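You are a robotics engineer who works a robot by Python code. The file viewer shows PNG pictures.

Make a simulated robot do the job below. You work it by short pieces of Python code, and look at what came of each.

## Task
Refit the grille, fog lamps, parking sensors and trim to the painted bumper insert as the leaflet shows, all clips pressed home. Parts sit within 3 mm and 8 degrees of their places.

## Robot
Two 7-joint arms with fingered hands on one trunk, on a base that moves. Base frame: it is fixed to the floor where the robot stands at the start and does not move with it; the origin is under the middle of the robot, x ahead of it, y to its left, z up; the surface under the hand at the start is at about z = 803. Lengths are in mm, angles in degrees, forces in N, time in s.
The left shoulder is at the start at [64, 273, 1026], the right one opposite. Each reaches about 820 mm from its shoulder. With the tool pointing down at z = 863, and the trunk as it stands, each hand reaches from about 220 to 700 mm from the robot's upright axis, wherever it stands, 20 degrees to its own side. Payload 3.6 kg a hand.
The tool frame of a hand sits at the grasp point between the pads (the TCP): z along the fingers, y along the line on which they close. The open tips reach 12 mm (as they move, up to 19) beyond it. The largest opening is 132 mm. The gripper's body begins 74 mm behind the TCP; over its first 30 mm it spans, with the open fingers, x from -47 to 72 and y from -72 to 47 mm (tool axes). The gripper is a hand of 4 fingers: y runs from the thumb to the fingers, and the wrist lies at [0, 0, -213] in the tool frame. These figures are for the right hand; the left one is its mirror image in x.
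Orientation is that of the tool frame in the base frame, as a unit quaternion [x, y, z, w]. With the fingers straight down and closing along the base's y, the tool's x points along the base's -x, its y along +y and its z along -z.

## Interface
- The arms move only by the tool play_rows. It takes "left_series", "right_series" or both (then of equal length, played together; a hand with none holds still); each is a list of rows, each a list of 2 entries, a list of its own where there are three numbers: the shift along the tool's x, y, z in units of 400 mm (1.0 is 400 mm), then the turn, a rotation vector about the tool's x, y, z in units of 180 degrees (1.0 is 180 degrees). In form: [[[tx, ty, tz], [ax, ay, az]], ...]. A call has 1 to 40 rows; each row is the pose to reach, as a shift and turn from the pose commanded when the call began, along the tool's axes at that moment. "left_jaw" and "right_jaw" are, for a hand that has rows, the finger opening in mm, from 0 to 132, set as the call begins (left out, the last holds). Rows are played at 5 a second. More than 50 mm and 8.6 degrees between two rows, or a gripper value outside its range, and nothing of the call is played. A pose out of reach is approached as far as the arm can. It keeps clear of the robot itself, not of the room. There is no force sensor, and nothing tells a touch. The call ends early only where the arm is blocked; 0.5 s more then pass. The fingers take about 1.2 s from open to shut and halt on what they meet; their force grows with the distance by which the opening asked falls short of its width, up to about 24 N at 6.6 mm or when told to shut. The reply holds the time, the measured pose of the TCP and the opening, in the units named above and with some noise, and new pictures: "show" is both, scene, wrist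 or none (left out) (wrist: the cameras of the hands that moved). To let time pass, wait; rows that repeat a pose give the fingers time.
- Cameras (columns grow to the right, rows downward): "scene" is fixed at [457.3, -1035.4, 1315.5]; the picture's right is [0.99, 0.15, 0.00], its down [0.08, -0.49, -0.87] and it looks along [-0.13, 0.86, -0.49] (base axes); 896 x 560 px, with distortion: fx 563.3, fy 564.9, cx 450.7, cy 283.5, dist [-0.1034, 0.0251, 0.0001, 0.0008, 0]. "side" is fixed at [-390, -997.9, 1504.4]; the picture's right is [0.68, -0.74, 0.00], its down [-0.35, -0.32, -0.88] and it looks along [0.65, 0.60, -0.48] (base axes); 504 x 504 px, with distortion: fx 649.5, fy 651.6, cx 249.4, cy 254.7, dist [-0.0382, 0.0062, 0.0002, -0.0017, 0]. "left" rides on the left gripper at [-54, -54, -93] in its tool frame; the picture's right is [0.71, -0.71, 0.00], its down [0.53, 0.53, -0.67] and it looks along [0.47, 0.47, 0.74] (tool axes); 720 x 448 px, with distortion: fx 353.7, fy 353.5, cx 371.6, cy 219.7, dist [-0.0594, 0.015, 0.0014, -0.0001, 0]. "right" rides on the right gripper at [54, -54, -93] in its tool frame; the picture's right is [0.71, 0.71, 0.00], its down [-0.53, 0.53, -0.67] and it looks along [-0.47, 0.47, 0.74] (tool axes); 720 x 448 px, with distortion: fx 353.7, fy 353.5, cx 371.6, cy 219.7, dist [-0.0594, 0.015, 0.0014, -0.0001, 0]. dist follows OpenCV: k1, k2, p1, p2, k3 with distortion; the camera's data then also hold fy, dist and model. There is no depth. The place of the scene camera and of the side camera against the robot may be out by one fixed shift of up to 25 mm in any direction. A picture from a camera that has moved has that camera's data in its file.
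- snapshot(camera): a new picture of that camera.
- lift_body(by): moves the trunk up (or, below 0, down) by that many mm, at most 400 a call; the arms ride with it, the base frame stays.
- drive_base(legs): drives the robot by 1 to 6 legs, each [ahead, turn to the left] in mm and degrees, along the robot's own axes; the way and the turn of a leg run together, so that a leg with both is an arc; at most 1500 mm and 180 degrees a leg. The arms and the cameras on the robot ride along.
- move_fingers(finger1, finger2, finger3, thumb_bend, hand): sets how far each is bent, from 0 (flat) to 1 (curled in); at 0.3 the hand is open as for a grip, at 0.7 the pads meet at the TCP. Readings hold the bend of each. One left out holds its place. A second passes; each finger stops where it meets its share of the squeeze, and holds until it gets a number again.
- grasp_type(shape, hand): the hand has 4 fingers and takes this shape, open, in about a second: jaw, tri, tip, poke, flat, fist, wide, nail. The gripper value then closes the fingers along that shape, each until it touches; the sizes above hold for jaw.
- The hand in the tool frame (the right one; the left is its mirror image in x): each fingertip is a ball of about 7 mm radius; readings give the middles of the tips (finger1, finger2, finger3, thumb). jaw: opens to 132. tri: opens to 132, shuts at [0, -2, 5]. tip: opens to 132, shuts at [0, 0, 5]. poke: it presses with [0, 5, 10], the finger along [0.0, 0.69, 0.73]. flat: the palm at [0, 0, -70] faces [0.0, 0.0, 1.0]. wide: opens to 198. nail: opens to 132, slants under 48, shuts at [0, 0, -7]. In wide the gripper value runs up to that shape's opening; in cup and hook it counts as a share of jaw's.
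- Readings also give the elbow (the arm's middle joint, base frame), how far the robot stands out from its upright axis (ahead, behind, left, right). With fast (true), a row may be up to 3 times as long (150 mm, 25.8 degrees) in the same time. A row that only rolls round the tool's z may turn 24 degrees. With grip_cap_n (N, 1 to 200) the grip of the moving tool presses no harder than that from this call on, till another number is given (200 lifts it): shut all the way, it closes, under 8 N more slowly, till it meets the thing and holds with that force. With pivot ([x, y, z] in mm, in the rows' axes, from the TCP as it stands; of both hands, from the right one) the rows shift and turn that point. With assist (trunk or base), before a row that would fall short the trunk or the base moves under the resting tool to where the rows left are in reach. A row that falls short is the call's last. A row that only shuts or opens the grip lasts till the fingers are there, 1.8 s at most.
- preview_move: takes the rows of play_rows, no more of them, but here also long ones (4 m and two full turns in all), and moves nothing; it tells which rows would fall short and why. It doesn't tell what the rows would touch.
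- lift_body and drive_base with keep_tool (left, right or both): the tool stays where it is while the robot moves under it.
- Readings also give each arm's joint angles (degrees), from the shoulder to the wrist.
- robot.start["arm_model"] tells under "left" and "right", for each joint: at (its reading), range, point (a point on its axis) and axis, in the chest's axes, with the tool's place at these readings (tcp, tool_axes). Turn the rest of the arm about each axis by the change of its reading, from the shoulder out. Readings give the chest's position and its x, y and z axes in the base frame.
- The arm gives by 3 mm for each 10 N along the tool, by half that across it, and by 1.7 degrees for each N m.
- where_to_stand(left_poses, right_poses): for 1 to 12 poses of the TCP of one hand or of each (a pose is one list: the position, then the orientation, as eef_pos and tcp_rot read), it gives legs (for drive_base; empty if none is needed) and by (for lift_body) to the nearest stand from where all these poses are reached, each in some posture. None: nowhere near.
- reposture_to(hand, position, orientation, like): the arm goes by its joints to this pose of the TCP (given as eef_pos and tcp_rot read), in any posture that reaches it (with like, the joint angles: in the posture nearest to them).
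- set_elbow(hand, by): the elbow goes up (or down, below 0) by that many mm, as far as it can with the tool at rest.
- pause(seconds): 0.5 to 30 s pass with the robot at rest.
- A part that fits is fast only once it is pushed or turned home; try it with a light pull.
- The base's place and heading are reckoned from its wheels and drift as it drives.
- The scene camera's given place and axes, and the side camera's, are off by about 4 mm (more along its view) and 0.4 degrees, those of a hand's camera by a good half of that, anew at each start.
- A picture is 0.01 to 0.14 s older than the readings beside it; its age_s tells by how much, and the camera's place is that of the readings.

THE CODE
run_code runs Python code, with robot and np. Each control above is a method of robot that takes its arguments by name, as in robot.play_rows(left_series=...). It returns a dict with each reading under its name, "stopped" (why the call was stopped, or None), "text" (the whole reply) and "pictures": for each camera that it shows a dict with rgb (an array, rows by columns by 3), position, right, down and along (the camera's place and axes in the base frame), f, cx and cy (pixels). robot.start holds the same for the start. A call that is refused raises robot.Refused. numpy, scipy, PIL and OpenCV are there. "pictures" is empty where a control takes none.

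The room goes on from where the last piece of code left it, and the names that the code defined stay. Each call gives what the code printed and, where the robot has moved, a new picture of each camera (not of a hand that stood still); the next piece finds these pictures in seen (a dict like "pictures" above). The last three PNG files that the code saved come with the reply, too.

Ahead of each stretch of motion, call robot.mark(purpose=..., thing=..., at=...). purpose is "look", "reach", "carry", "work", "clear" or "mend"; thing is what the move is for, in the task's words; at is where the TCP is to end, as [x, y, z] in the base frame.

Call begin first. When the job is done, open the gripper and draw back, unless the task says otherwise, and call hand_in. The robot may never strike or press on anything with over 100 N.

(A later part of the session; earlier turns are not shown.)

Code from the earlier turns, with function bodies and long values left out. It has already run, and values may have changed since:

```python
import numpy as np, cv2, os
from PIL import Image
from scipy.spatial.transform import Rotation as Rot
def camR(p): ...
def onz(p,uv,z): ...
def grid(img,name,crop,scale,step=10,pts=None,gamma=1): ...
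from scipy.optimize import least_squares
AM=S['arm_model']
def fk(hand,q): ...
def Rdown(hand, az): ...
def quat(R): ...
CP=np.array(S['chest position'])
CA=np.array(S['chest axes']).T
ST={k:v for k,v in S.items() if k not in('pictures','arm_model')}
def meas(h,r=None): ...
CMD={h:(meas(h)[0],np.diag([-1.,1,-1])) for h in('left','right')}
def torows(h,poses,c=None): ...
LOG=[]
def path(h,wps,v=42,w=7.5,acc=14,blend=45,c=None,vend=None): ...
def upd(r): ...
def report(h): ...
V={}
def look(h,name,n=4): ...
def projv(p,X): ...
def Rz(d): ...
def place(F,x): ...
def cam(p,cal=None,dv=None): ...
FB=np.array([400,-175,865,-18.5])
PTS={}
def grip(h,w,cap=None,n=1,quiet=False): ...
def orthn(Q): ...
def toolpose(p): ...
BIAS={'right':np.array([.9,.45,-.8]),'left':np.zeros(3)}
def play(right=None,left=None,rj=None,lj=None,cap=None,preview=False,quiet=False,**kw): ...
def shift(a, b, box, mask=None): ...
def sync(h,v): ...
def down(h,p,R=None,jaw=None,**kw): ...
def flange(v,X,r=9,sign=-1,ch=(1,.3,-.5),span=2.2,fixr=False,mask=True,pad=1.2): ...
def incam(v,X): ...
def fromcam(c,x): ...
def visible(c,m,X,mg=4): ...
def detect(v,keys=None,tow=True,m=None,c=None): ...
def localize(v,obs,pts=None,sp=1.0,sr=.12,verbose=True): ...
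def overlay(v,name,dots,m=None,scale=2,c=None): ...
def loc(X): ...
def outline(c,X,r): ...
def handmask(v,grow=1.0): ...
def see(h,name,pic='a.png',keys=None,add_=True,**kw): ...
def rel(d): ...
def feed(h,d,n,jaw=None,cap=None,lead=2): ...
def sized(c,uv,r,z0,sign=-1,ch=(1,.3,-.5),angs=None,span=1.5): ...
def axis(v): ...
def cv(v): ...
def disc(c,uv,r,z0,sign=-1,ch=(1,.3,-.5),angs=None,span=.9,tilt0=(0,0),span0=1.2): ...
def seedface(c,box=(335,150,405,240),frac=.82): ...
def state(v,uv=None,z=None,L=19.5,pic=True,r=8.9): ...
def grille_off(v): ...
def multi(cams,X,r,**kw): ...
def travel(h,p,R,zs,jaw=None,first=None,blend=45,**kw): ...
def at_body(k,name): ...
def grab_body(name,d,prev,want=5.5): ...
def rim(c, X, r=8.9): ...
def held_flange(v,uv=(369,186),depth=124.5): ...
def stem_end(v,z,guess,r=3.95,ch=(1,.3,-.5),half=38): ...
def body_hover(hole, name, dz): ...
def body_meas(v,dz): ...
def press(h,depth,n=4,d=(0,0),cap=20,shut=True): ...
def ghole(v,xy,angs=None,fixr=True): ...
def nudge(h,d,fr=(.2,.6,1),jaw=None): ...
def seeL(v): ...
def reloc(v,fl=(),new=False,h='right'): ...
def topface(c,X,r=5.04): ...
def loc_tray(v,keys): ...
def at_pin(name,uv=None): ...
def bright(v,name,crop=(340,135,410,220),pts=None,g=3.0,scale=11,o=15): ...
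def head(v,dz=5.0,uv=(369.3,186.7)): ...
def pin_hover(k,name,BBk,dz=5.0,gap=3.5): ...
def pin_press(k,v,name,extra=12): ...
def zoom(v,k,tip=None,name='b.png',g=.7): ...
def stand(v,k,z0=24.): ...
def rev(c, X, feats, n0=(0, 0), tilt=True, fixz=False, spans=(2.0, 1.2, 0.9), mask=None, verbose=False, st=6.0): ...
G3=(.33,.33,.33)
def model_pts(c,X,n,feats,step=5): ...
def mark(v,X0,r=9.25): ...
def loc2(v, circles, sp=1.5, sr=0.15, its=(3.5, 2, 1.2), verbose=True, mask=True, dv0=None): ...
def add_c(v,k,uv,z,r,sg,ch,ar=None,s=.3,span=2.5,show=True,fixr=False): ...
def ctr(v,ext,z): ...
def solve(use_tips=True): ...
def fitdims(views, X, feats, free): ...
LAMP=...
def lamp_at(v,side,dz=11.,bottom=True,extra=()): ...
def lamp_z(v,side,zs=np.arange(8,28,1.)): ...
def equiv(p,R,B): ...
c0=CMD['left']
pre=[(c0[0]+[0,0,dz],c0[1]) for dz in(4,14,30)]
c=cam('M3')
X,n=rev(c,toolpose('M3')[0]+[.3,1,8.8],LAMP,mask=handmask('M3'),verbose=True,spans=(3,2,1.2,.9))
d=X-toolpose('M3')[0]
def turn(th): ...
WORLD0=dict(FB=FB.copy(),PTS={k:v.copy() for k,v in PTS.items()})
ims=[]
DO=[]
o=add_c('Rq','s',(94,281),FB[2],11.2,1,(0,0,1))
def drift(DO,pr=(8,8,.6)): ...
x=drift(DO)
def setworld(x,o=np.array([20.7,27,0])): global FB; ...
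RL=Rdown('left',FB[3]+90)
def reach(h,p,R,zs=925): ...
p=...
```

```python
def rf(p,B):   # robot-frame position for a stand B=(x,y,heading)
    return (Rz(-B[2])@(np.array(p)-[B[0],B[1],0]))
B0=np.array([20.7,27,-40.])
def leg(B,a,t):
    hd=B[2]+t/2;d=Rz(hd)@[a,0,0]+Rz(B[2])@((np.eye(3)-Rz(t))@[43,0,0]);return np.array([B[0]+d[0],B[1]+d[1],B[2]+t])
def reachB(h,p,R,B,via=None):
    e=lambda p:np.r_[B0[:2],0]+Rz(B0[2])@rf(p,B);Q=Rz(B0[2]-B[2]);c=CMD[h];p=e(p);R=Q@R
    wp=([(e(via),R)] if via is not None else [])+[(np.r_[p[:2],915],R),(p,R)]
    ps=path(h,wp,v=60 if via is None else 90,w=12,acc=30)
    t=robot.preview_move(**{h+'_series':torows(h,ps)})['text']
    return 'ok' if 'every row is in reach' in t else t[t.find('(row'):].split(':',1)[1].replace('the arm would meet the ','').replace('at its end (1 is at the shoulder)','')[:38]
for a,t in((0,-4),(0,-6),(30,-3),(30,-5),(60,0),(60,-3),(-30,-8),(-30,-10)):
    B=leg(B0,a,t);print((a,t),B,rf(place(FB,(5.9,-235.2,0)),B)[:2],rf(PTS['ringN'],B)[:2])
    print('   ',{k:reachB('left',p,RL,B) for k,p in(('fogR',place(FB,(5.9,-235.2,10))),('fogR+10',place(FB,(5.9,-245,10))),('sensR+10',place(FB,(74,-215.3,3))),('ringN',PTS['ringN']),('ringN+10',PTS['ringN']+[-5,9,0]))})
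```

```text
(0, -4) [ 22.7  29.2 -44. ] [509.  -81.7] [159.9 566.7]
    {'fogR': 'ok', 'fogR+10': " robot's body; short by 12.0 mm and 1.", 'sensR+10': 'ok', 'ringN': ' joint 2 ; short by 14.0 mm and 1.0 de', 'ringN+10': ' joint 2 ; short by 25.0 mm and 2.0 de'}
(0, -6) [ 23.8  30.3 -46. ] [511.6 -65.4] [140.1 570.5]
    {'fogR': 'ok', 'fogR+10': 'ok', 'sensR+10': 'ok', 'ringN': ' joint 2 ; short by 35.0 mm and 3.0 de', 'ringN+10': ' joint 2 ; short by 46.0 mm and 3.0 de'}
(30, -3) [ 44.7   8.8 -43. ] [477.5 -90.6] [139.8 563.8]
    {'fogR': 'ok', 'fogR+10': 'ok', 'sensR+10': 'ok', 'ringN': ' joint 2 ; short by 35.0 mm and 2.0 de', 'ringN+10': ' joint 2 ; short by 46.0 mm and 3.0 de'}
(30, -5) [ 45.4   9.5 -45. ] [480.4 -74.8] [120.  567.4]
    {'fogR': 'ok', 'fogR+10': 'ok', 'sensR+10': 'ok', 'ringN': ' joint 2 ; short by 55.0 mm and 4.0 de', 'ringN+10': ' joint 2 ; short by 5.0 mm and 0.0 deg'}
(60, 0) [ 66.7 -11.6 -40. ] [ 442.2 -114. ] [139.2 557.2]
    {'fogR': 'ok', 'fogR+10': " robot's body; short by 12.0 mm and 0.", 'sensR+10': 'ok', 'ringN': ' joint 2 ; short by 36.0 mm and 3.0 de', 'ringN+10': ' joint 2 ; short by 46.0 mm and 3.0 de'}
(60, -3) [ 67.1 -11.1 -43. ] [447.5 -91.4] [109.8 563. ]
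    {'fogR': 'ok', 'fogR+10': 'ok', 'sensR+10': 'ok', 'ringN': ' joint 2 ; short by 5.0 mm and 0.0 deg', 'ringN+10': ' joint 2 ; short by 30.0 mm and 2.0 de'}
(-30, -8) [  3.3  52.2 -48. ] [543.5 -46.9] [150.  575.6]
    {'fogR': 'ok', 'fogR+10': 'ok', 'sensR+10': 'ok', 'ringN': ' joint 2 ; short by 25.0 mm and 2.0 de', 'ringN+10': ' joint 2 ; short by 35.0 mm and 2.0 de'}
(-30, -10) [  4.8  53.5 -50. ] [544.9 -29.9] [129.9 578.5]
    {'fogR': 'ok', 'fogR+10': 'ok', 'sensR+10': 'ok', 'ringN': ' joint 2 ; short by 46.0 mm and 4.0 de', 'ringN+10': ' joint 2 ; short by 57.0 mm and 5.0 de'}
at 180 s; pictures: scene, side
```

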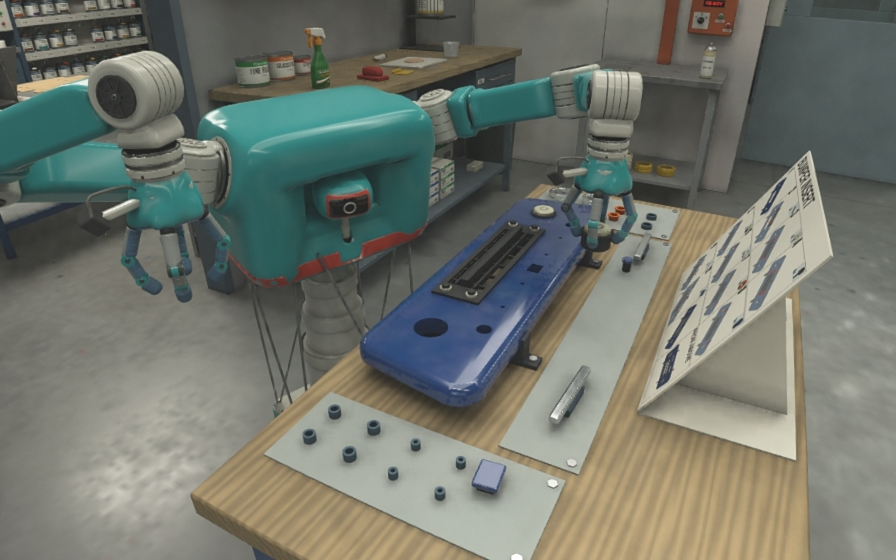

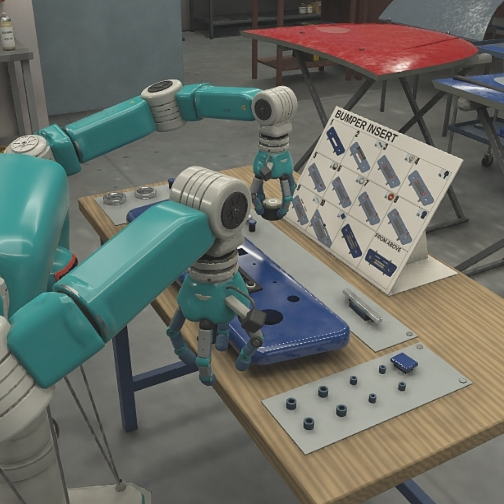

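```python
def family(h,p,R,B,q0):
    out=[]
    pc=CA.T@(rf(p,B)-CP+[-.9,3.6,0]);Rc=CA.T@Rz(-B[2])@R;rg=np.array(AM[h]['range']);q=np.array(q0,float)
    for j3 in range(-140,-19,10):
        def f(x):
            qq=np.r_[x[:2],j3,x[2:]];a,b,_=fk(h,qq);return np.r_[a-pc,300*Rot.from_matrix(b@Rc.T).as_rotvec()]
        s=least_squares(f,np.delete(q,2));qq=np.r_[s.x[:2],j3,s.x[2:]];e=fk(h,qq)[2]
        e=np.array(e);e=e[3] if e.ndim>1 else e
        print(j3,np.round(qq).astype(int).tolist(),round(np.linalg.norm(s.fun),1),'elbow',np.round(CP+CA@e).tolist(),'OK' if np.all((qq>rg[:,0])&(qq<rg[:,1])) else '')
B=leg(B0,0,-5.5)
family('left',PTS['ringN'],RL,B,[90,140,-90,120,-80,80,-90])
print([ (r['left_joint angles'],r['left_elbow']) for r in LOG[-16::4]])
```

```text
-140 [153, 158, -140, 126, -112, 117, -104] 92.9 elbow [-42.0, 539.0, 901.0] 
-130 [151, 163, -130, 127, -110, 119, -111] 57.3 elbow [-65.0, 522.0, 888.0] 
-120 [147, 167, -120, 128, -107, 120, -116] 18.6 elbow [-88.0, 508.0, 886.0] 
-110 [108, 156, -110, 130, -88, 88, -115] 0.0 elbow [-139.0, 513.0, 1036.0] 
-100 [80, 151, -100, 130, -77, 67, -118] 0.0 elbow [-116.0, 503.0, 1134.0] 
-90 [56, 150, -90, 130, -66, 52, -123] 0.0 elbow [-76.0, 487.0, 1196.0] 
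-80 [33, 151, -80, 130, -50, 39, -135] 0.0 elbow [-20.0, 466.0, 1242.0] 
-70 [4, 156, -70, 130, -11, 27, -169] 0.0 elbow [71.0, 433.0, 1271.0] 
-60 [-31, 167, -60, 128, 47, 35, -217] 18.6 elbow [206.0, 389.0, 1240.0] 
-50 [-27, 163, -50, 127, 25, 26, -190] 57.3 elbow [191.0, 404.0, 1243.0] 
-40 [-24, 158, -40, 126, -11, 23, -150] 93.0 elbow [176.0, 427.0, 1240.0] 
-30 [-21, 149, -30, 123, -43, 31, -116] 124.3 elbow [158.0, 461.0, 1226.0] 
-20 [-21, 137, -20, 118, -58, 46, -102] 148.9 elbow [136.0, 508.0, 1193.0] OK
[([122.4, 71.3, -75.5, 103.2, -55.1, 104.6, -26.5], [255.9, 462.1, 1187.1]), ([92.6, 59.8, -77.3, 94.4, -81.6, 86.7, -99.7], [319.1, 453.9, 1056.6]), ([105.2, 37.1, -78.2, 87.2, -76.4, 89.0, -81.8], [367.1, 324.3, 1088.8]), ([95.1, 47.6, -78.7, 70.4, -81.9, 88.2, -111.3], [354.5, 396.0, 1055.1])]
at 180 s; pictures: none, as the robot has not moved
```

```python
def reachBz(h,p,R,B,dz):
    e=lambda p:np.r_[B0[:2],0]+Rz(B0[2])@rf(p,B)-[0,0,dz];Q=Rz(B0[2]-B[2]);c=CMD[h];p=e(p);R=Q@R
    wp=[(np.r_[p[:2],915-dz],R),(p,R)]
    ps=path(h,wp,v=47)
    t=robot.preview_move(**{h+'_series':torows(h,ps)})['text']
    return 'ok' if 'every row is in reach' in t else t[t.find('(row'):].split(':',1)[1].replace('the arm would meet the ','').replace('at its end (1 is at the shoulder)','').split(' mm')[0]
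for a,t in((0,0),(0,-3),(0,-5)):
  for dz in(-60,60,130,200):
    B=leg(B0,a,t)
    print((a,t,dz),{k:reachBz('left',p,RL,B,dz) for k,p in(('fogR',place(FB,(5.9,-235.2,10))),('fogR+10',place(FB,(5.9,-245,10))),('sensR+10',place(FB,(74,-215.3,3))),('ringN',PTS['ringN']),('ringN+10',PTS['ringN']+[-5,9,0]),('s2',PTS['s2']))})
q=quat(RL)
ps=[np.r_[p,q].tolist() for p in(place(FB,(5.9,-243,10)),place(FB,(5.9,-243,50)),place(FB,(74,-213,3)),PTS['ringN']+[-5,9,0],PTS['s2'],PTS['s1'])]
print({k:v for k,v in robot.where_to_stand(left_poses=ps).items() if k in('legs','by','text')})
```

```text
(0, 0, -60) {'fogR': " robot's body; short by 29.0", 'fogR+10': " robot's body; short by 4.0", 'sensR+10': " robot's body; short by 31.0", 'ringN': 'ok', 'ringN+10': 'ok', 's2': 'ok'}
(0, 0, 60) {'fogR': " robot's body; short by 27.0", 'fogR+10': " robot's body; short by 13.0", 'sensR+10': " robot's body; short by 29.0", 'ringN': 'ok', 'ringN+10': 'ok', 's2': 'ok'}
(0, 0, 130) {'fogR': " robot's body; short by 26.0", 'fogR+10': " robot's body; short by 16.0", 'sensR+10': " robot's body; short by 3.0", 'ringN': 'ok', 'ringN+10': 'ok', 's2': 'ok'}
(0, 0, 200) {'fogR': " robot's body; short by 11.0", 'fogR+10': " robot's body; short by 25.0", 'sensR+10': " robot's body; short by 15.0", 'ringN': 'ok', 'ringN+10': 'ok', 's2': 'ok'}
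(0, -3, -60) {'fogR': " robot's body; short by 27.0", 'fogR+10': " robot's body; short by 21.0", 'sensR+10': " robot's body; short by 11.0", 'ringN': ' joint 2, 6 ; short by 19.0', 'ringN+10': ' joint 2, 6 ; short by 31.0', 's2': 'ok'}
(0, -3, 60) {'fogR': 'ok', 'fogR+10': " robot's body; short by 7.0", 'sensR+10': 'ok', 'ringN': ' joint 2 ; short by 12.0', 'ringN+10': ' joint 2 ; short by 39.0', 's2': 'ok'}
(0, -3, 130) {'fogR': 'ok', 'fogR+10': " robot's body; short by 8.0", 'sensR+10': 'ok', 'ringN': 'ok', 'ringN+10': 'ok', 's2': 'ok'}
(0, -3, 200) {'fogR': " robot's body; short by 8.0", 'fogR+10': " robot's body; short by 17.0", 'sensR+10': " robot's body; short by 15.0", 'ringN': 'ok', 'ringN+10': 'ok', 's2': 'ok'}
(0, -5, -60) {'fogR': 'ok', 'fogR+10': " robot's body; short by 5.0", 'sensR+10': 'ok', 'ringN': ' joint 2, 6 ; short by 16.0', 'ringN+10': ' joint 2, 6 ; short by 27.0', 's2': 'ok'}
(0, -5, 60) {'fogR': 'ok', 'fogR+10': 'ok', 'sensR+10': 'ok', 'ringN': ' joint 2 ; short by 12.0', 'ringN+10': ' joint 2 ; short by 23.0', 's2': 'ok'}
(0, -5, 130) {'fogR': 'ok', 'fogR+10': 'ok', 'sensR+10': 'ok', 'ringN': 'ok', 'ringN+10': 'ok', 's2': 'ok'}
(0, -5, 200) {'fogR': 'ok', 'fogR+10': 'ok', 'sensR+10': 'ok', 'ringN': 'ok', 'ringN+10': 'ok', 's2': 'ok'}
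{'text': 'legs: [[0.0, -26.6], [167.7, 0.0], [0.0, 26.6]]\nby: 0.0', 'legs': [[0.0, -26.6], [167.7, 0.0], [0.0, 26.6]], 'by': 0.0}
at 180 s; pictures: scene, side
```

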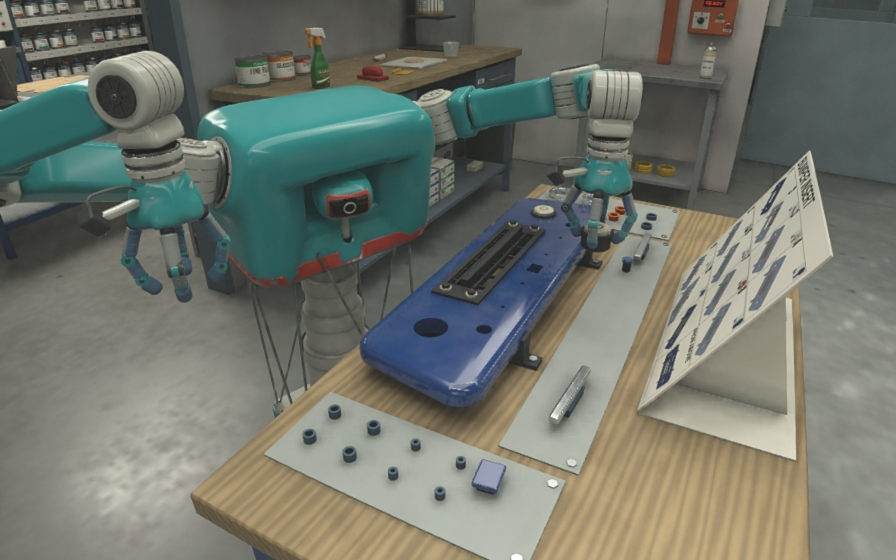

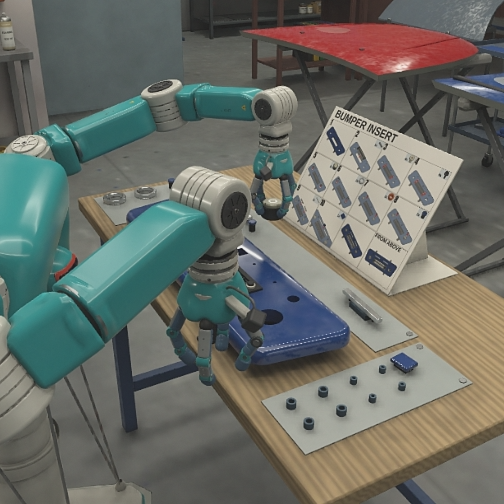

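```python
robot.mark(purpose='carry',thing='fog lamp 2',at=place(FB,(5.9,-235.2,31)).tolist())
r=turn(-5.5)
for k,p in(('fogR',place(FB,(5.9,-235.2,10))),('fogR+10',place(FB,(5.9,-245,10))),('sensR+8',place(FB,(74,-213.3,3)))): print(k,reach('left',p,RL))
for h in CMD: CMD[h]=(meas(h)[0]-BIAS[h],CMD[h][1])
p=place(FB,(5.9-.2,-235.2-1.4,7+24))
if reach('left',p-BIAS['left'],RL,915) is True:
    travel('left',p-BIAS['left'],RL,915,blend=30,v=40)
    look('left','M5',n=10);print(ST['left_fingertips'])
    c=cam('M5');a=np.arange(0,6.3,.15);rg=np.c_[np.cos(a),np.sin(a),0*a]
    overlay('M5','a.png',place(FB,np.r_[(5.9,-235.2,0)+24.35*rg,(74,-205.3,0)+11.3*rg,(74,-138.3,0)+3.2*rg[::3],(22.2,-138.3,8.7)+9*rg,(-22.2,-138.3,8.7)+9*rg]))
```

```text
None [ 20.7  27.  -40. ] [ 23.5  32.3 -45.7] 181.6
left: t=181.6 pos [ 542.4 -235.5  933.6] err [-3.3  3.8 -1.4] rot err [0.16, -0.03, 0.06] w 46.6 q [105.0, 48.0, -75.0, 74.0, -76.0, 98.0, -105.0]
right: t=181.6 pos [  14.9 -517.9  991.9] err [-0.9  4.5  1.9] rot err [0.05, -0.22, 0.12] w 50.9 q [94.0, 95.0, -59.0, 110.0, -65.0, 106.0, 61.0]
fogR True
fogR+10 True
sensR+8 True
left: t=183.9 pos [ 332.3 -385.1  890.9] err [-0.5 -1.3 -0.2] rot err [0.16, 0.04, -0.01] w 46.6 q [113.0, 9.0, -78.0, 47.0, -76.0, 93.0, -47.0]
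[[-29.5, 0.2, 4.8], [-0.2, 28.9, 4.7], [28.2, 0.0, 4.4], [0.1, -28.2, 4.9]]
at 184 s; pictures: scene, right, left, side, a.png
```

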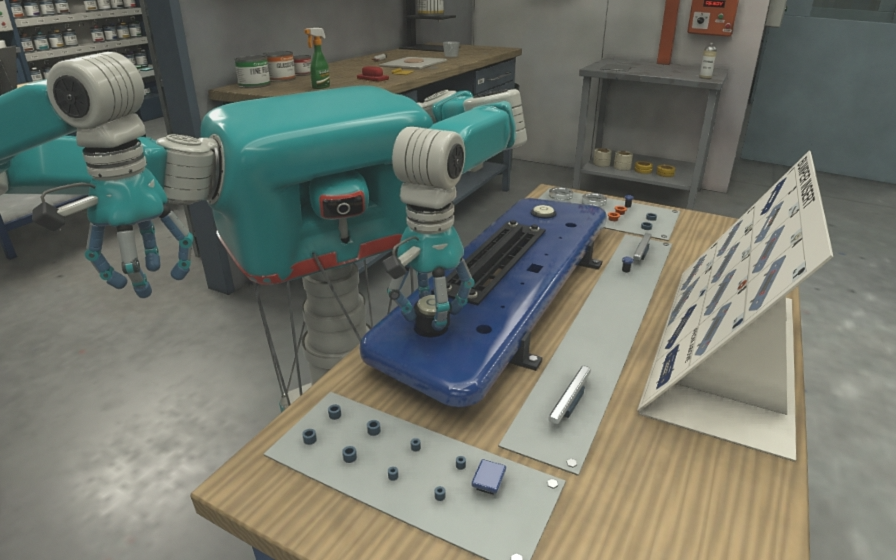

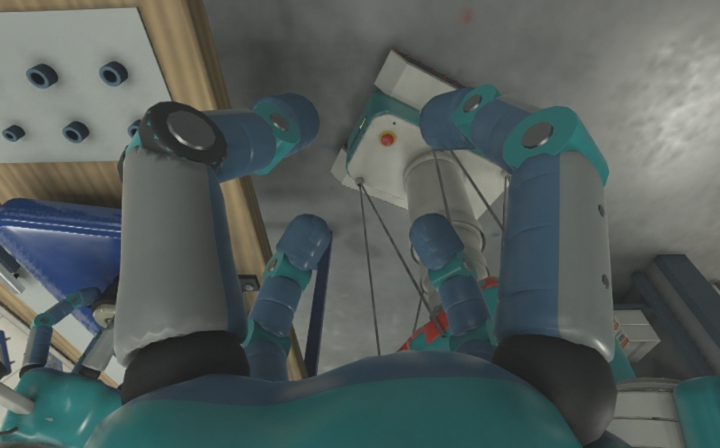

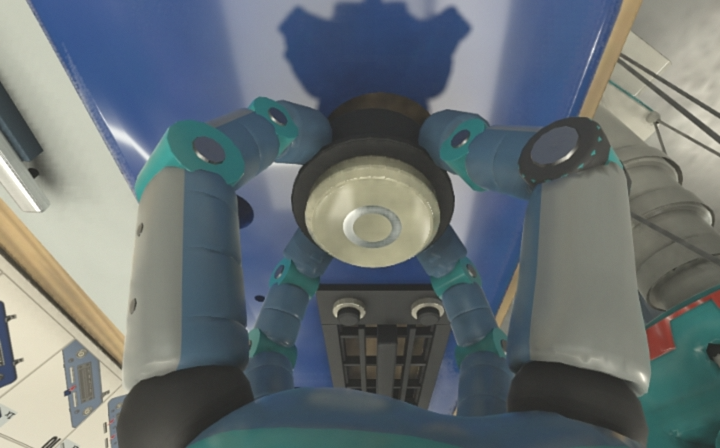

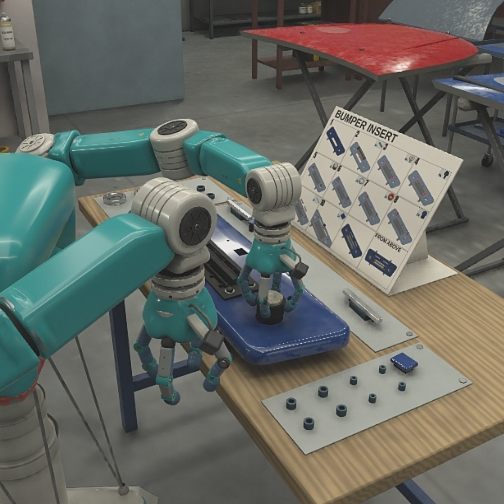

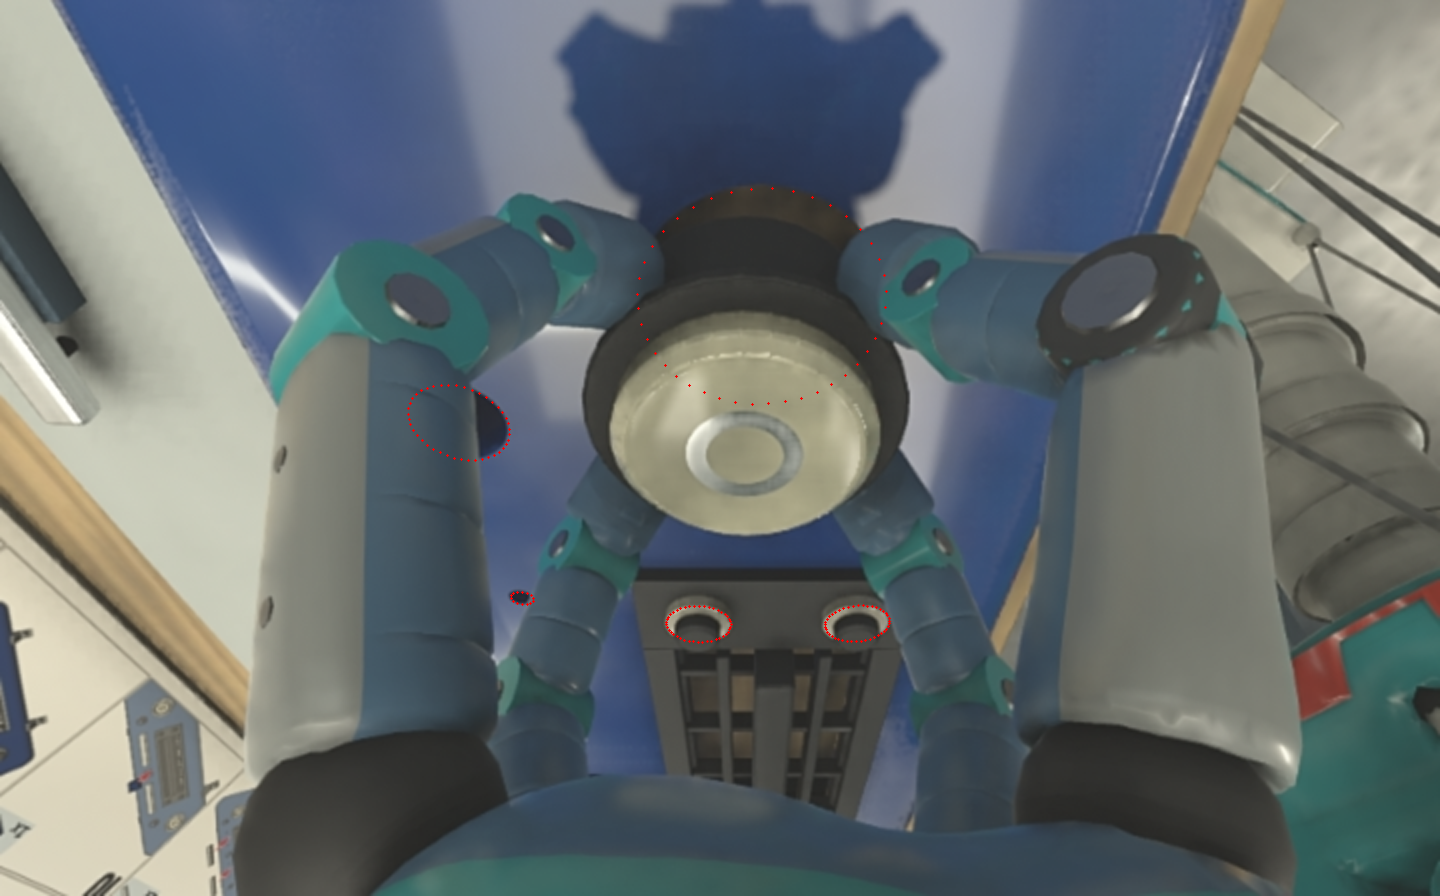

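```python
CR=(1,.3,-.5)
FLR=[((22.25,-138.35,8.7),8.9,-1,G3,(55,105)),((22.25,-138.35,8.7),8.9,-1,G3,(-105,-55)),((-22.1,-138.4,8.7),8.9,-1,G3,(55,105)),((-22.1,-138.4,8.7),8.9,-1,G3,(-105,-55))]
def lampR(v,dz=9.6,bottom=True,arc=50,dv0=None,sens=True):
    cs=[((74.05,-138.3,0),3.15,1,(0,0,1),None)]+FLR+([((5.9,-235.2,0),24.35,1,(-1,0,1),(-arc,arc))] if arc else [])+([((74,-205.3,0),11.3,1,(0,0,1),(-105,-45))] if sens else [])
    c=loc2(v,cs,sp=1.2,sr=.15,its=(2.5,1.5,1.),mask=False,dv0=dv0);U=loc2.U
    X,n=rev(c,axis(v)+[0,0,dz],LAMP[:5],mask=handmask(v),spans=(3,2,1.2,.9))
    if bottom: X,n=rev(c,X,LAMP[:5]+[(23.89,-33.57,-42,42,1,(1,0,-1))],mask=handmask(v),spans=(1.2,.9),verbose=True)
    b=loc(X-33.57*n);print('top',loc(X),'lean',np.degrees(Rz(FB[3]).T@n)[:2],'axis',loc(axis(v)),'bottom',b,'off',b[:2]-[5.9,-235.2])
    grid(c['rgb'],'b.png',(210,70,480,330),4,gamma=.45,pts=np.r_[U,rev.U]);return b,loc(X)
b,t=lampR('M5')
```

```text
M5 dv [-0.64, 0.8, 0.27] [0.11, -0.07, -0.05] [(3.15, 60, -0.04, 0.07), (8.9, 9, -0.11, 0.04), (8.9, 9, 0.34, 0.12), (8.9, 9, 0.27, 0.03), (8.9, 9, -0.04, 0.05), (24.35, 41, 0.03, 0.03), (11.3, 12, 0.01, 0.03)]
[(-0.01, 0.04), (0.06, 0.04), (-0.04, 0.05), (0.0, 0.04), (-0.01, 0.04), (0.04, 0.06)]
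top [   8.9 -233.5   41.3] lean [ 0.8 -0.2] axis [   7.8 -235.1   31.1] bottom [   8.4 -233.4    7.7] off [2.5 1.8]
at 184 s; pictures: b.png
```

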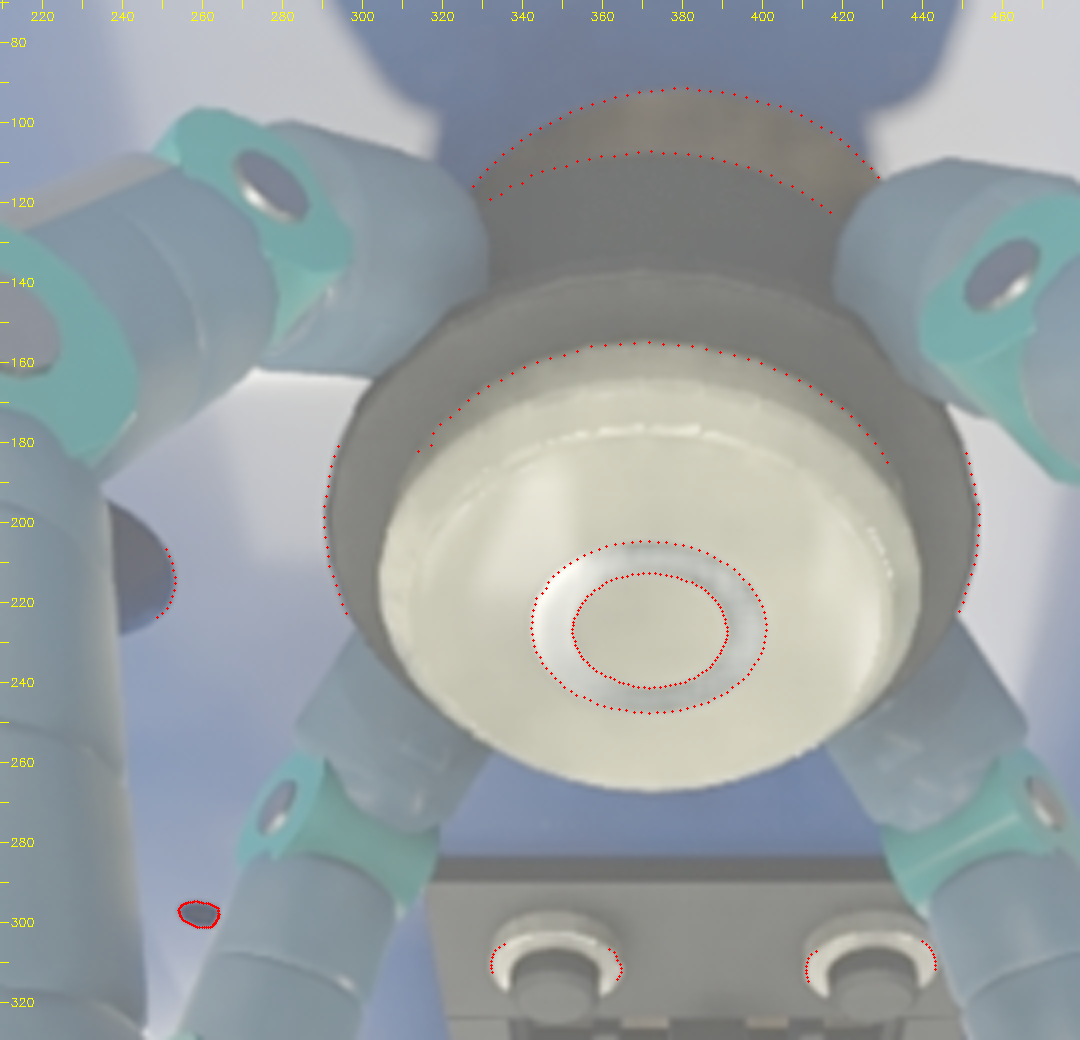

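```python
nudge('left',(-2.4,-1.7,-6.0))
inh=b-loc(axis('M5'))
look('left','M6',n=8);b,t=lampR('M6',bottom=False,arc=40);print('by hand',loc(axis('M6'))+inh-[5.9,-235.2,0])
```

```text
left: t=184.9 pos [ 329.2 -384.9  883.9] err [-0.8 -0.3 -1.2] rot err [0.16, 0.04, -0.01] w 46.6 q [112.0, 9.0, -78.0, 48.0, -76.0, 92.0, -46.0]
M6 dv [-0.88, 0.96, -0.48] [0.11, -0.09, -0.14] [(3.15, 60, -0.02, 0.06), (8.9, 9, -0.09, 0.02), (8.9, 9, 0.06, 0.07), (8.9, 9, 0.39, 0.05), (8.9, 9, 0.03, 0.08), (24.35, 33, 0.02, 0.04), (11.3, 12, -0.02, 0.08)]
top [   5.9 -235.    34.8] lean [ 0.7 -0.4] axis [   4.9 -236.6   24.7] bottom [   5.5 -234.7    1.2] off [-0.4  0.5]
by hand [-0.5  0.3  1.3]
at 185 s; pictures: scene, left, side, b.png
```

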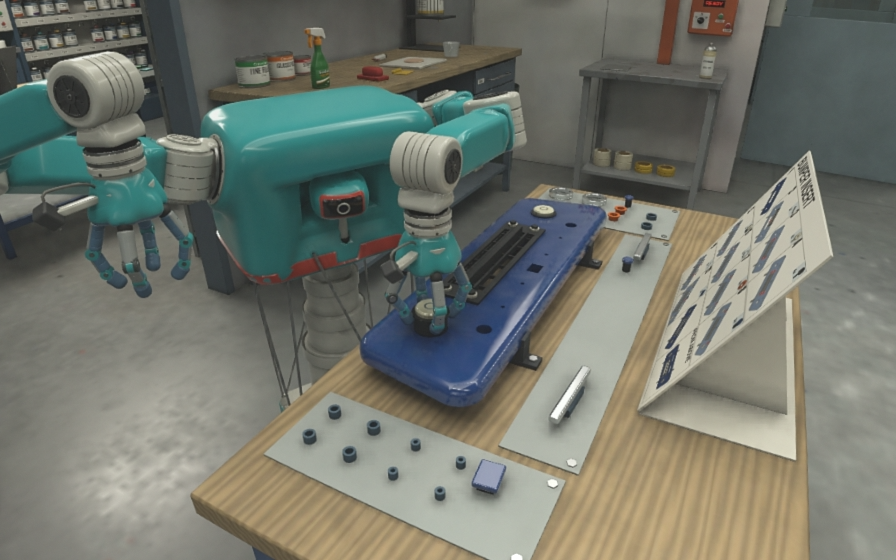

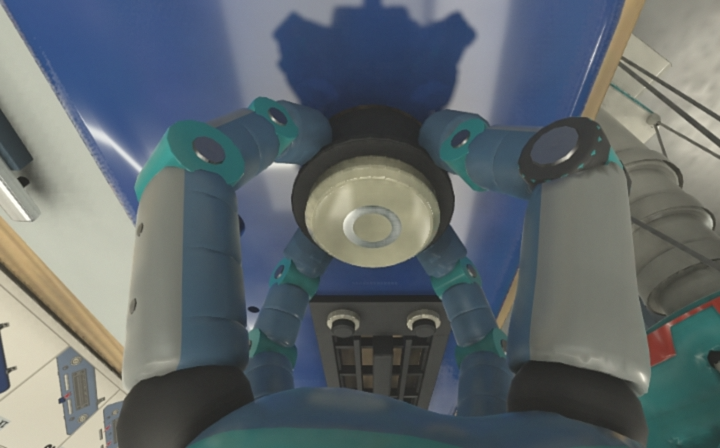

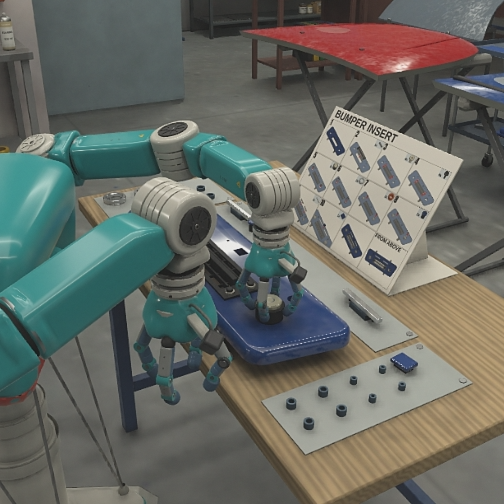

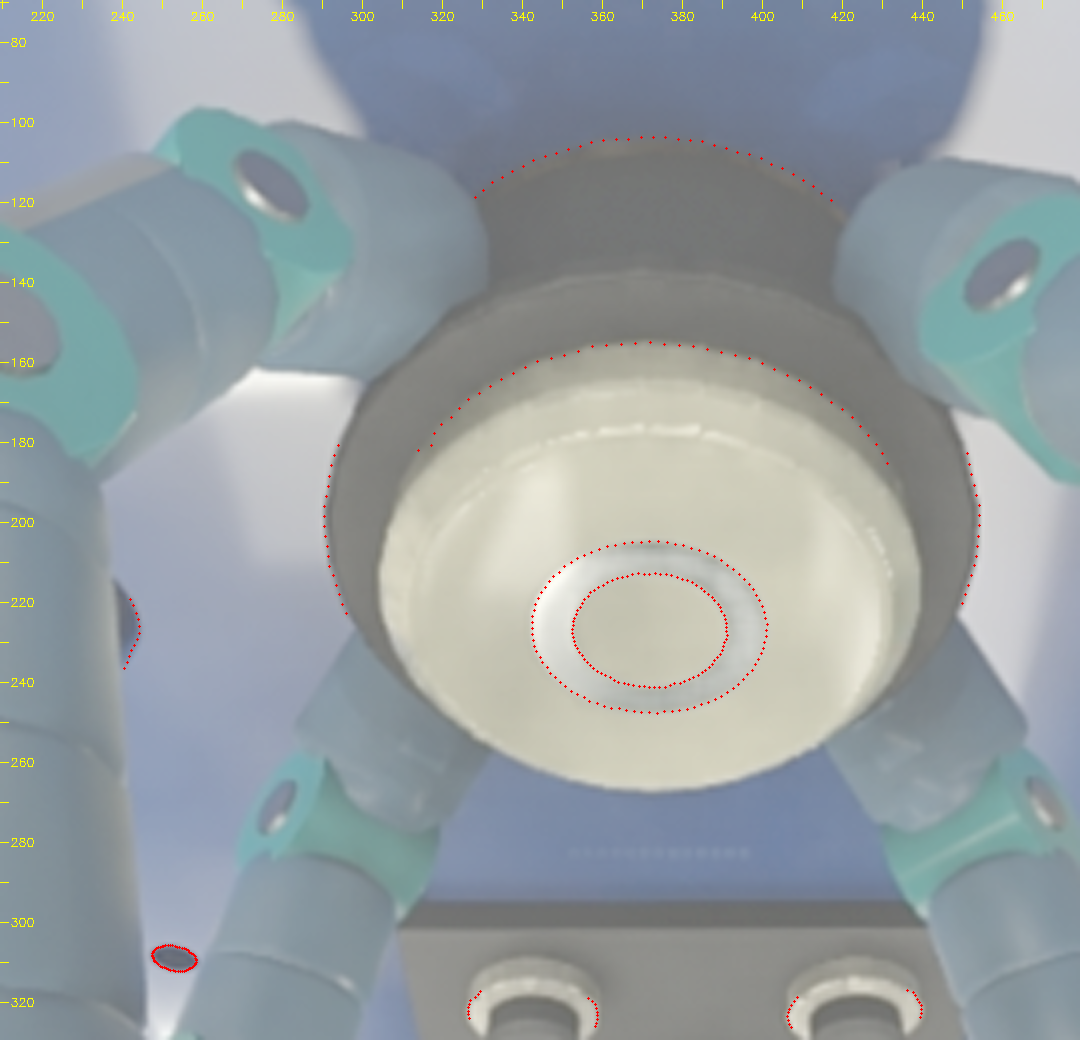

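```python
feed('left',rel((.4,-.3,-8.4)),4,lead=1)
look('left','M7',n=8);b,t=lampR('M7',bottom=False,arc=33,sens=False);print(ST['left_fingertips'])
```

```text
left: t=186.2 pos [ 332.  -386.6  875. ] err [ 1.8 -1.6 -1.7] rot err [0.16, 0.04, -0.01] w 46.6 q [111.0, 9.0, -79.0, 48.0, -76.0, 91.0, -46.0]
M7 dv [-0.77, 0.75, 0.03] [0.51, -0.2, -0.01] [(3.15, 51, -0.42, 0.21), (8.9, 9, 0.11, 0.03), (8.9, 9, 0.23, 0.02), (8.9, 9, 0.26, 0.08), (8.9, 9, 0.05, 0.06), (24.35, 27, 0.02, 0.05)]
top [   6.8 -235.6   26.9] lean [0.9 0.1] axis [   5.7 -237.3   16.7] bottom [   6.2 -235.6   -6.6] off [ 0.3 -0.4]
[[-29.5, 0.2, 4.8], [-0.2, 28.9, 4.7], [28.2, 0.0, 4.4], [0.1, -28.2, 4.9]]
at 186 s; pictures: scene, left, side, b.png
```

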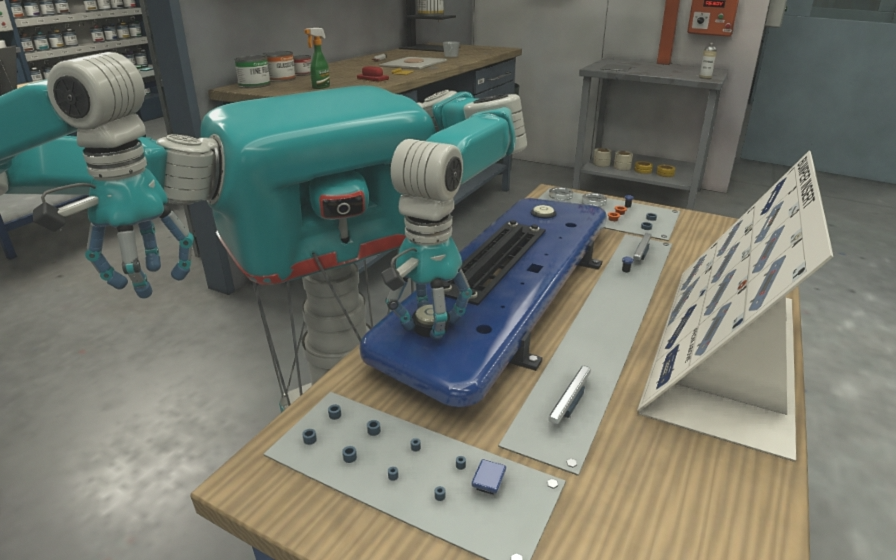

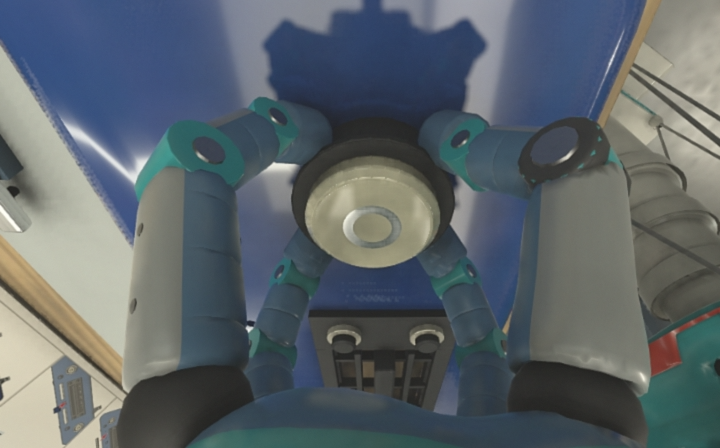

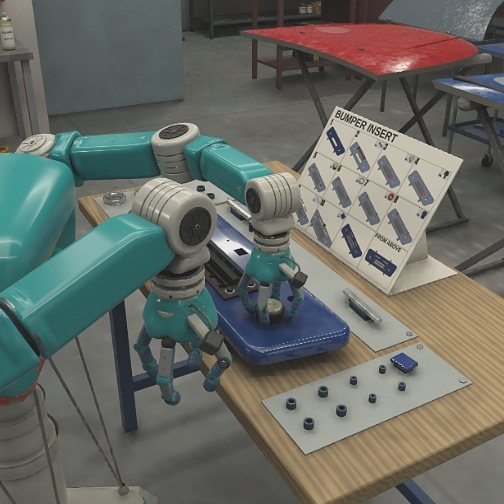

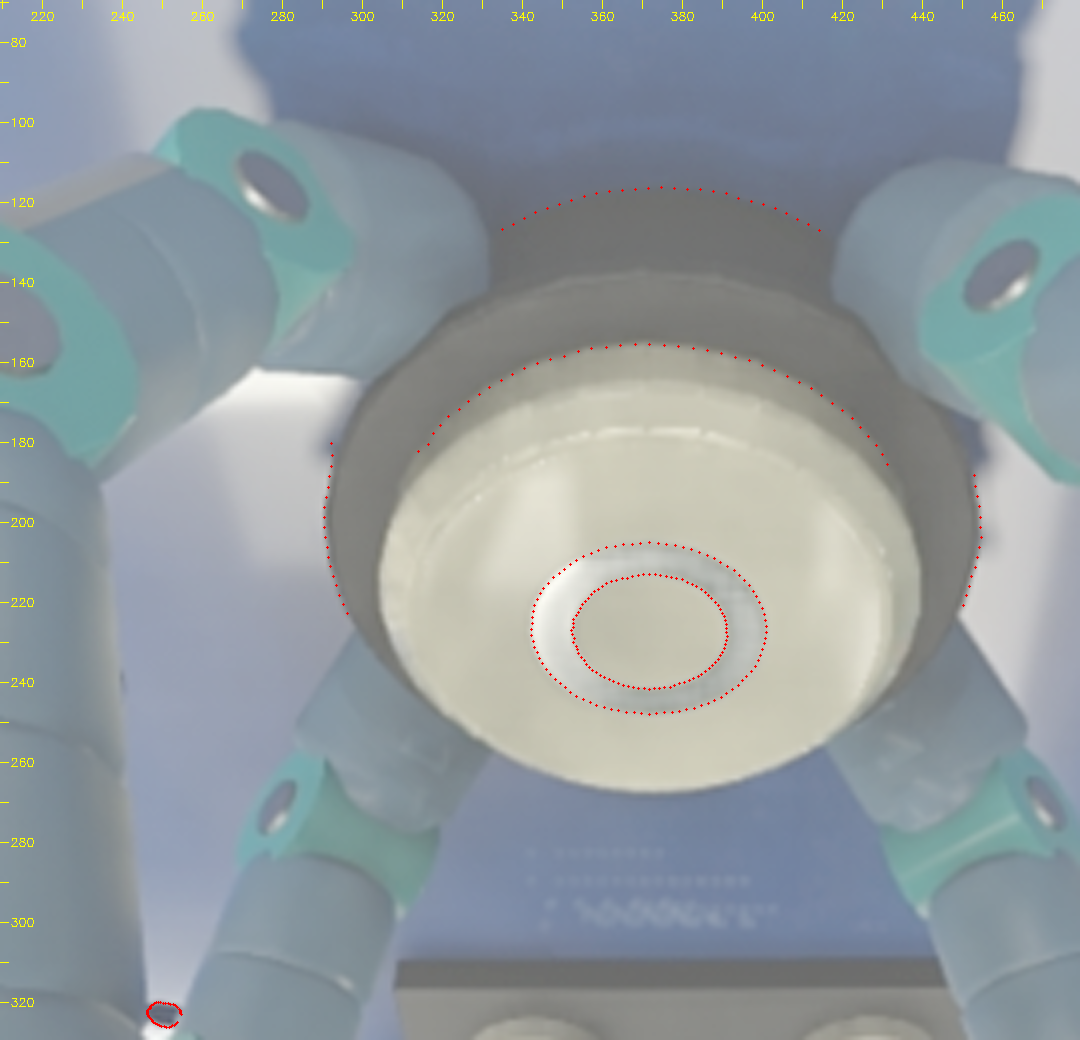

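```python
grip('left',62)
look('left','M8',n=8)
c=loc2('M8',FLR,sp=.5,sr=.08,its=(1.5,1.),mask=False,dv0=V['M6']['dv']);t=lamp_z('M8',-1)
if t[2]<16:
    robot.mark(purpose='work',thing='fog lamp 2',at=place(FB,(5.9,-235.2,25)).tolist())
    a=loc(axis('M8'));nudge('left',np.array([5.9,-235.9,t[2]+17])-a,fr=(.7,1),jaw=46)
    press('left',t[2]+17-25+12,n=4)
    look('left','M9',n=8);c=loc2('M9',[((74.05,-138.3,0),3.15,1,(0,0,1),None)]+FLR,sp=.6,sr=.3,its=(2.5,1.5,1.),mask=True);print(loc(axis('M9')),loc(meas('left')[0]))
```

```text
left: t=187.4 pos [ 331.  -385.5  874. ] err [ 0.8 -0.5 -2.7] rot err [0.16, 0.04, -0.01] w 62.3 q [111.0, 9.0, -79.0, 48.0, -76.0, 92.0, -46.0]
M8 dv [-0.24, -0.11, 0.12] [0.01, 0.02, 0.07] [(8.9, 9, -0.09, 0.23), (8.9, 8, -0.39, 0.69), (8.9, 9, 0.27, 0.13), (8.9, 9, 0.14, 0.08)]
[(-0.03, 0.04), (0.02, 0.04), (-0.1, 0.06), (0.16, 0.07), (0.15, 0.11)]
top [   5.8 -235.4   13.4] lean [0.3 0.2] axis [   5.8 -236.9   18.7]
left: t=188.3 pos [ 331.2 -384.9  887.1] err [ 0.5 -0.8 -1.2] rot err [0.16, 0.04, -0.01] w 50.3 q [112.0, 9.0, -78.0, 48.0, -76.0, 93.0, -47.0]
left: t=191.4 pos [ 331.8 -386.7  884.4] err [ 1.1 -2.6 13.4] rot err [-0.73, -0.09, 0.09] w 0.0 q [112.0, 9.0, -78.0, 48.0, -76.0, 91.0, -46.0]
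M9 dv [0.17, -0.11, -0.16] [0.28, -0.17, 0.05] [(8.9, 9, -0.01, 0.04)]
[   6.7 -237.8   26.2] [   6.8 -238.7   25.7]
at 191 s; pictures: scene, left, side, b.png
```

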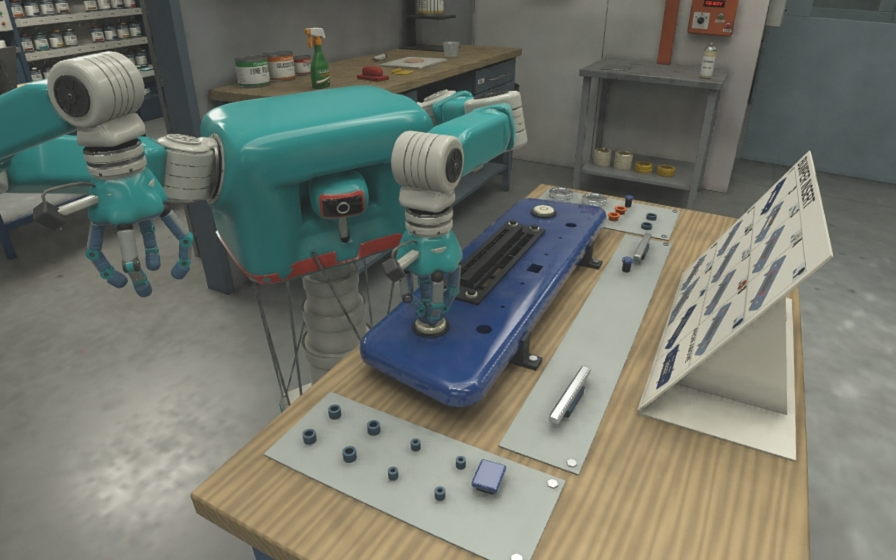

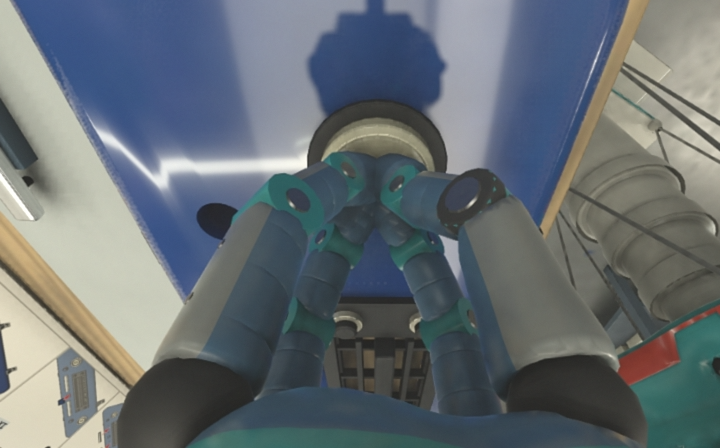

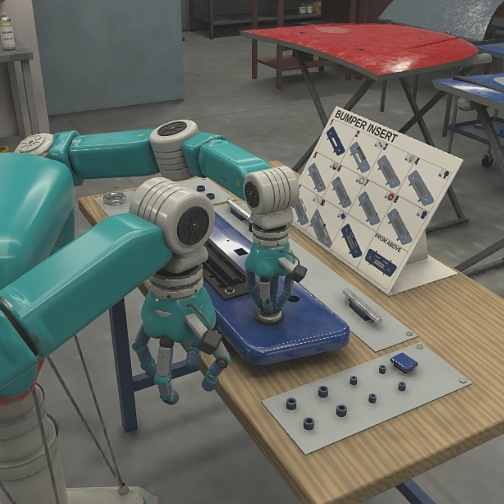

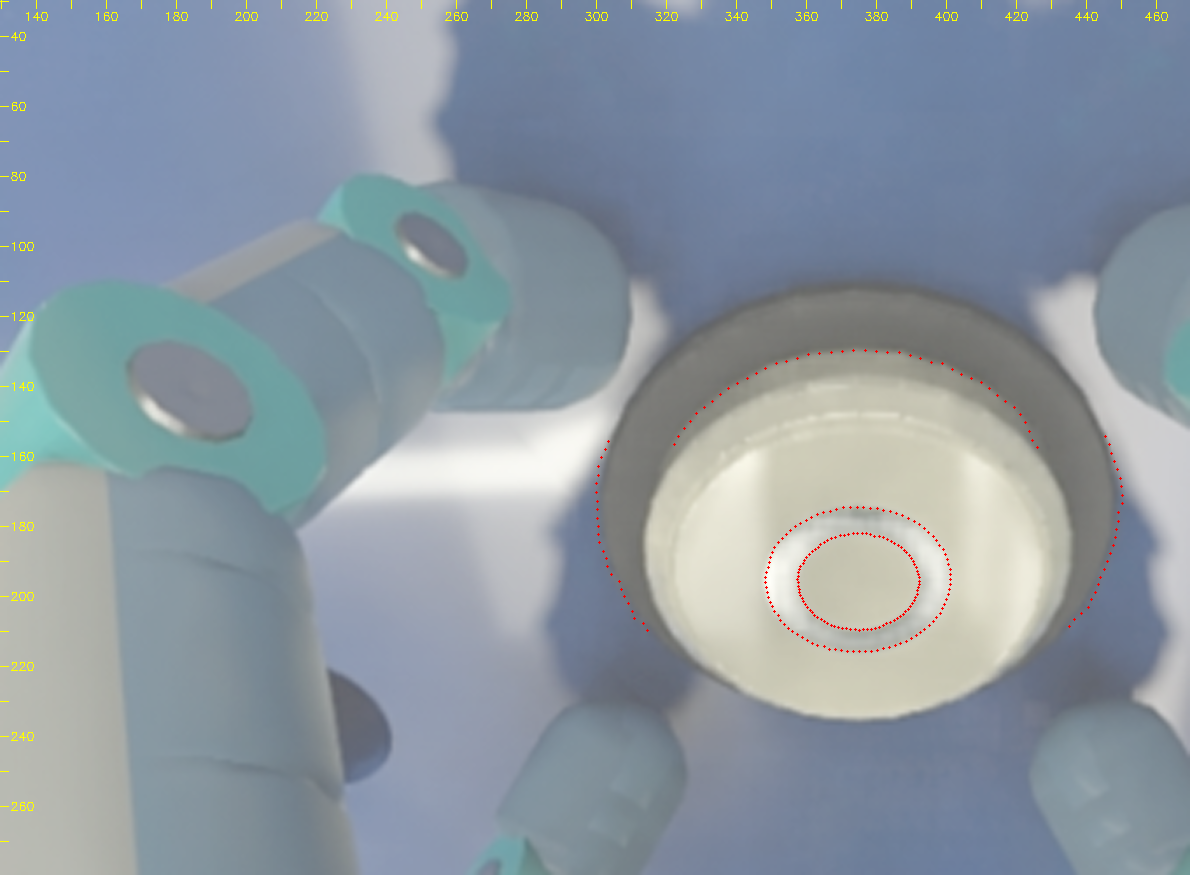

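```python
W=WORLD0['PTS']
c=cam('M1');Xl,_=rev(c,W['lampF'],LAMP,mask=handmask('M1'),tilt=False);V['M1']['dv']=np.r_[camR(c).T@(W['lampF']-Xl),0,0,0]
c=cv('M1');X=ctr('M1',((339.5,421),(277,327)),815.7);RF=onz(c,X,815.7);print(RF)
ims=[]
for v,X,cr in(('M1',RF,(315,240,445,345)),('L2',W['ringN'],(335,250,465,355)),('L1',W['ringN'],(325,185,455,290))):
    c=cv(v);pts=np.r_[outline(c,X,22.3),outline(c,X,27.5),outline(c,X-[0,0,12.3],28.3),outline(c,X-[0,0,12.3],21.4)]
    ims.append(grid(c['rgb'],'a.png',cr,6,pts=pts))
Image.fromarray(np.hstack(ims[:2])).save('a.png');Image.fromarray(ims[2]).save('b.png')
```

```text
M1 [610.1 298.5  21. ] [-0.6  0.6  0.9 -1.1]
[610.1 298.5 815.7]
at 191 s; pictures: a.png, b.png
```

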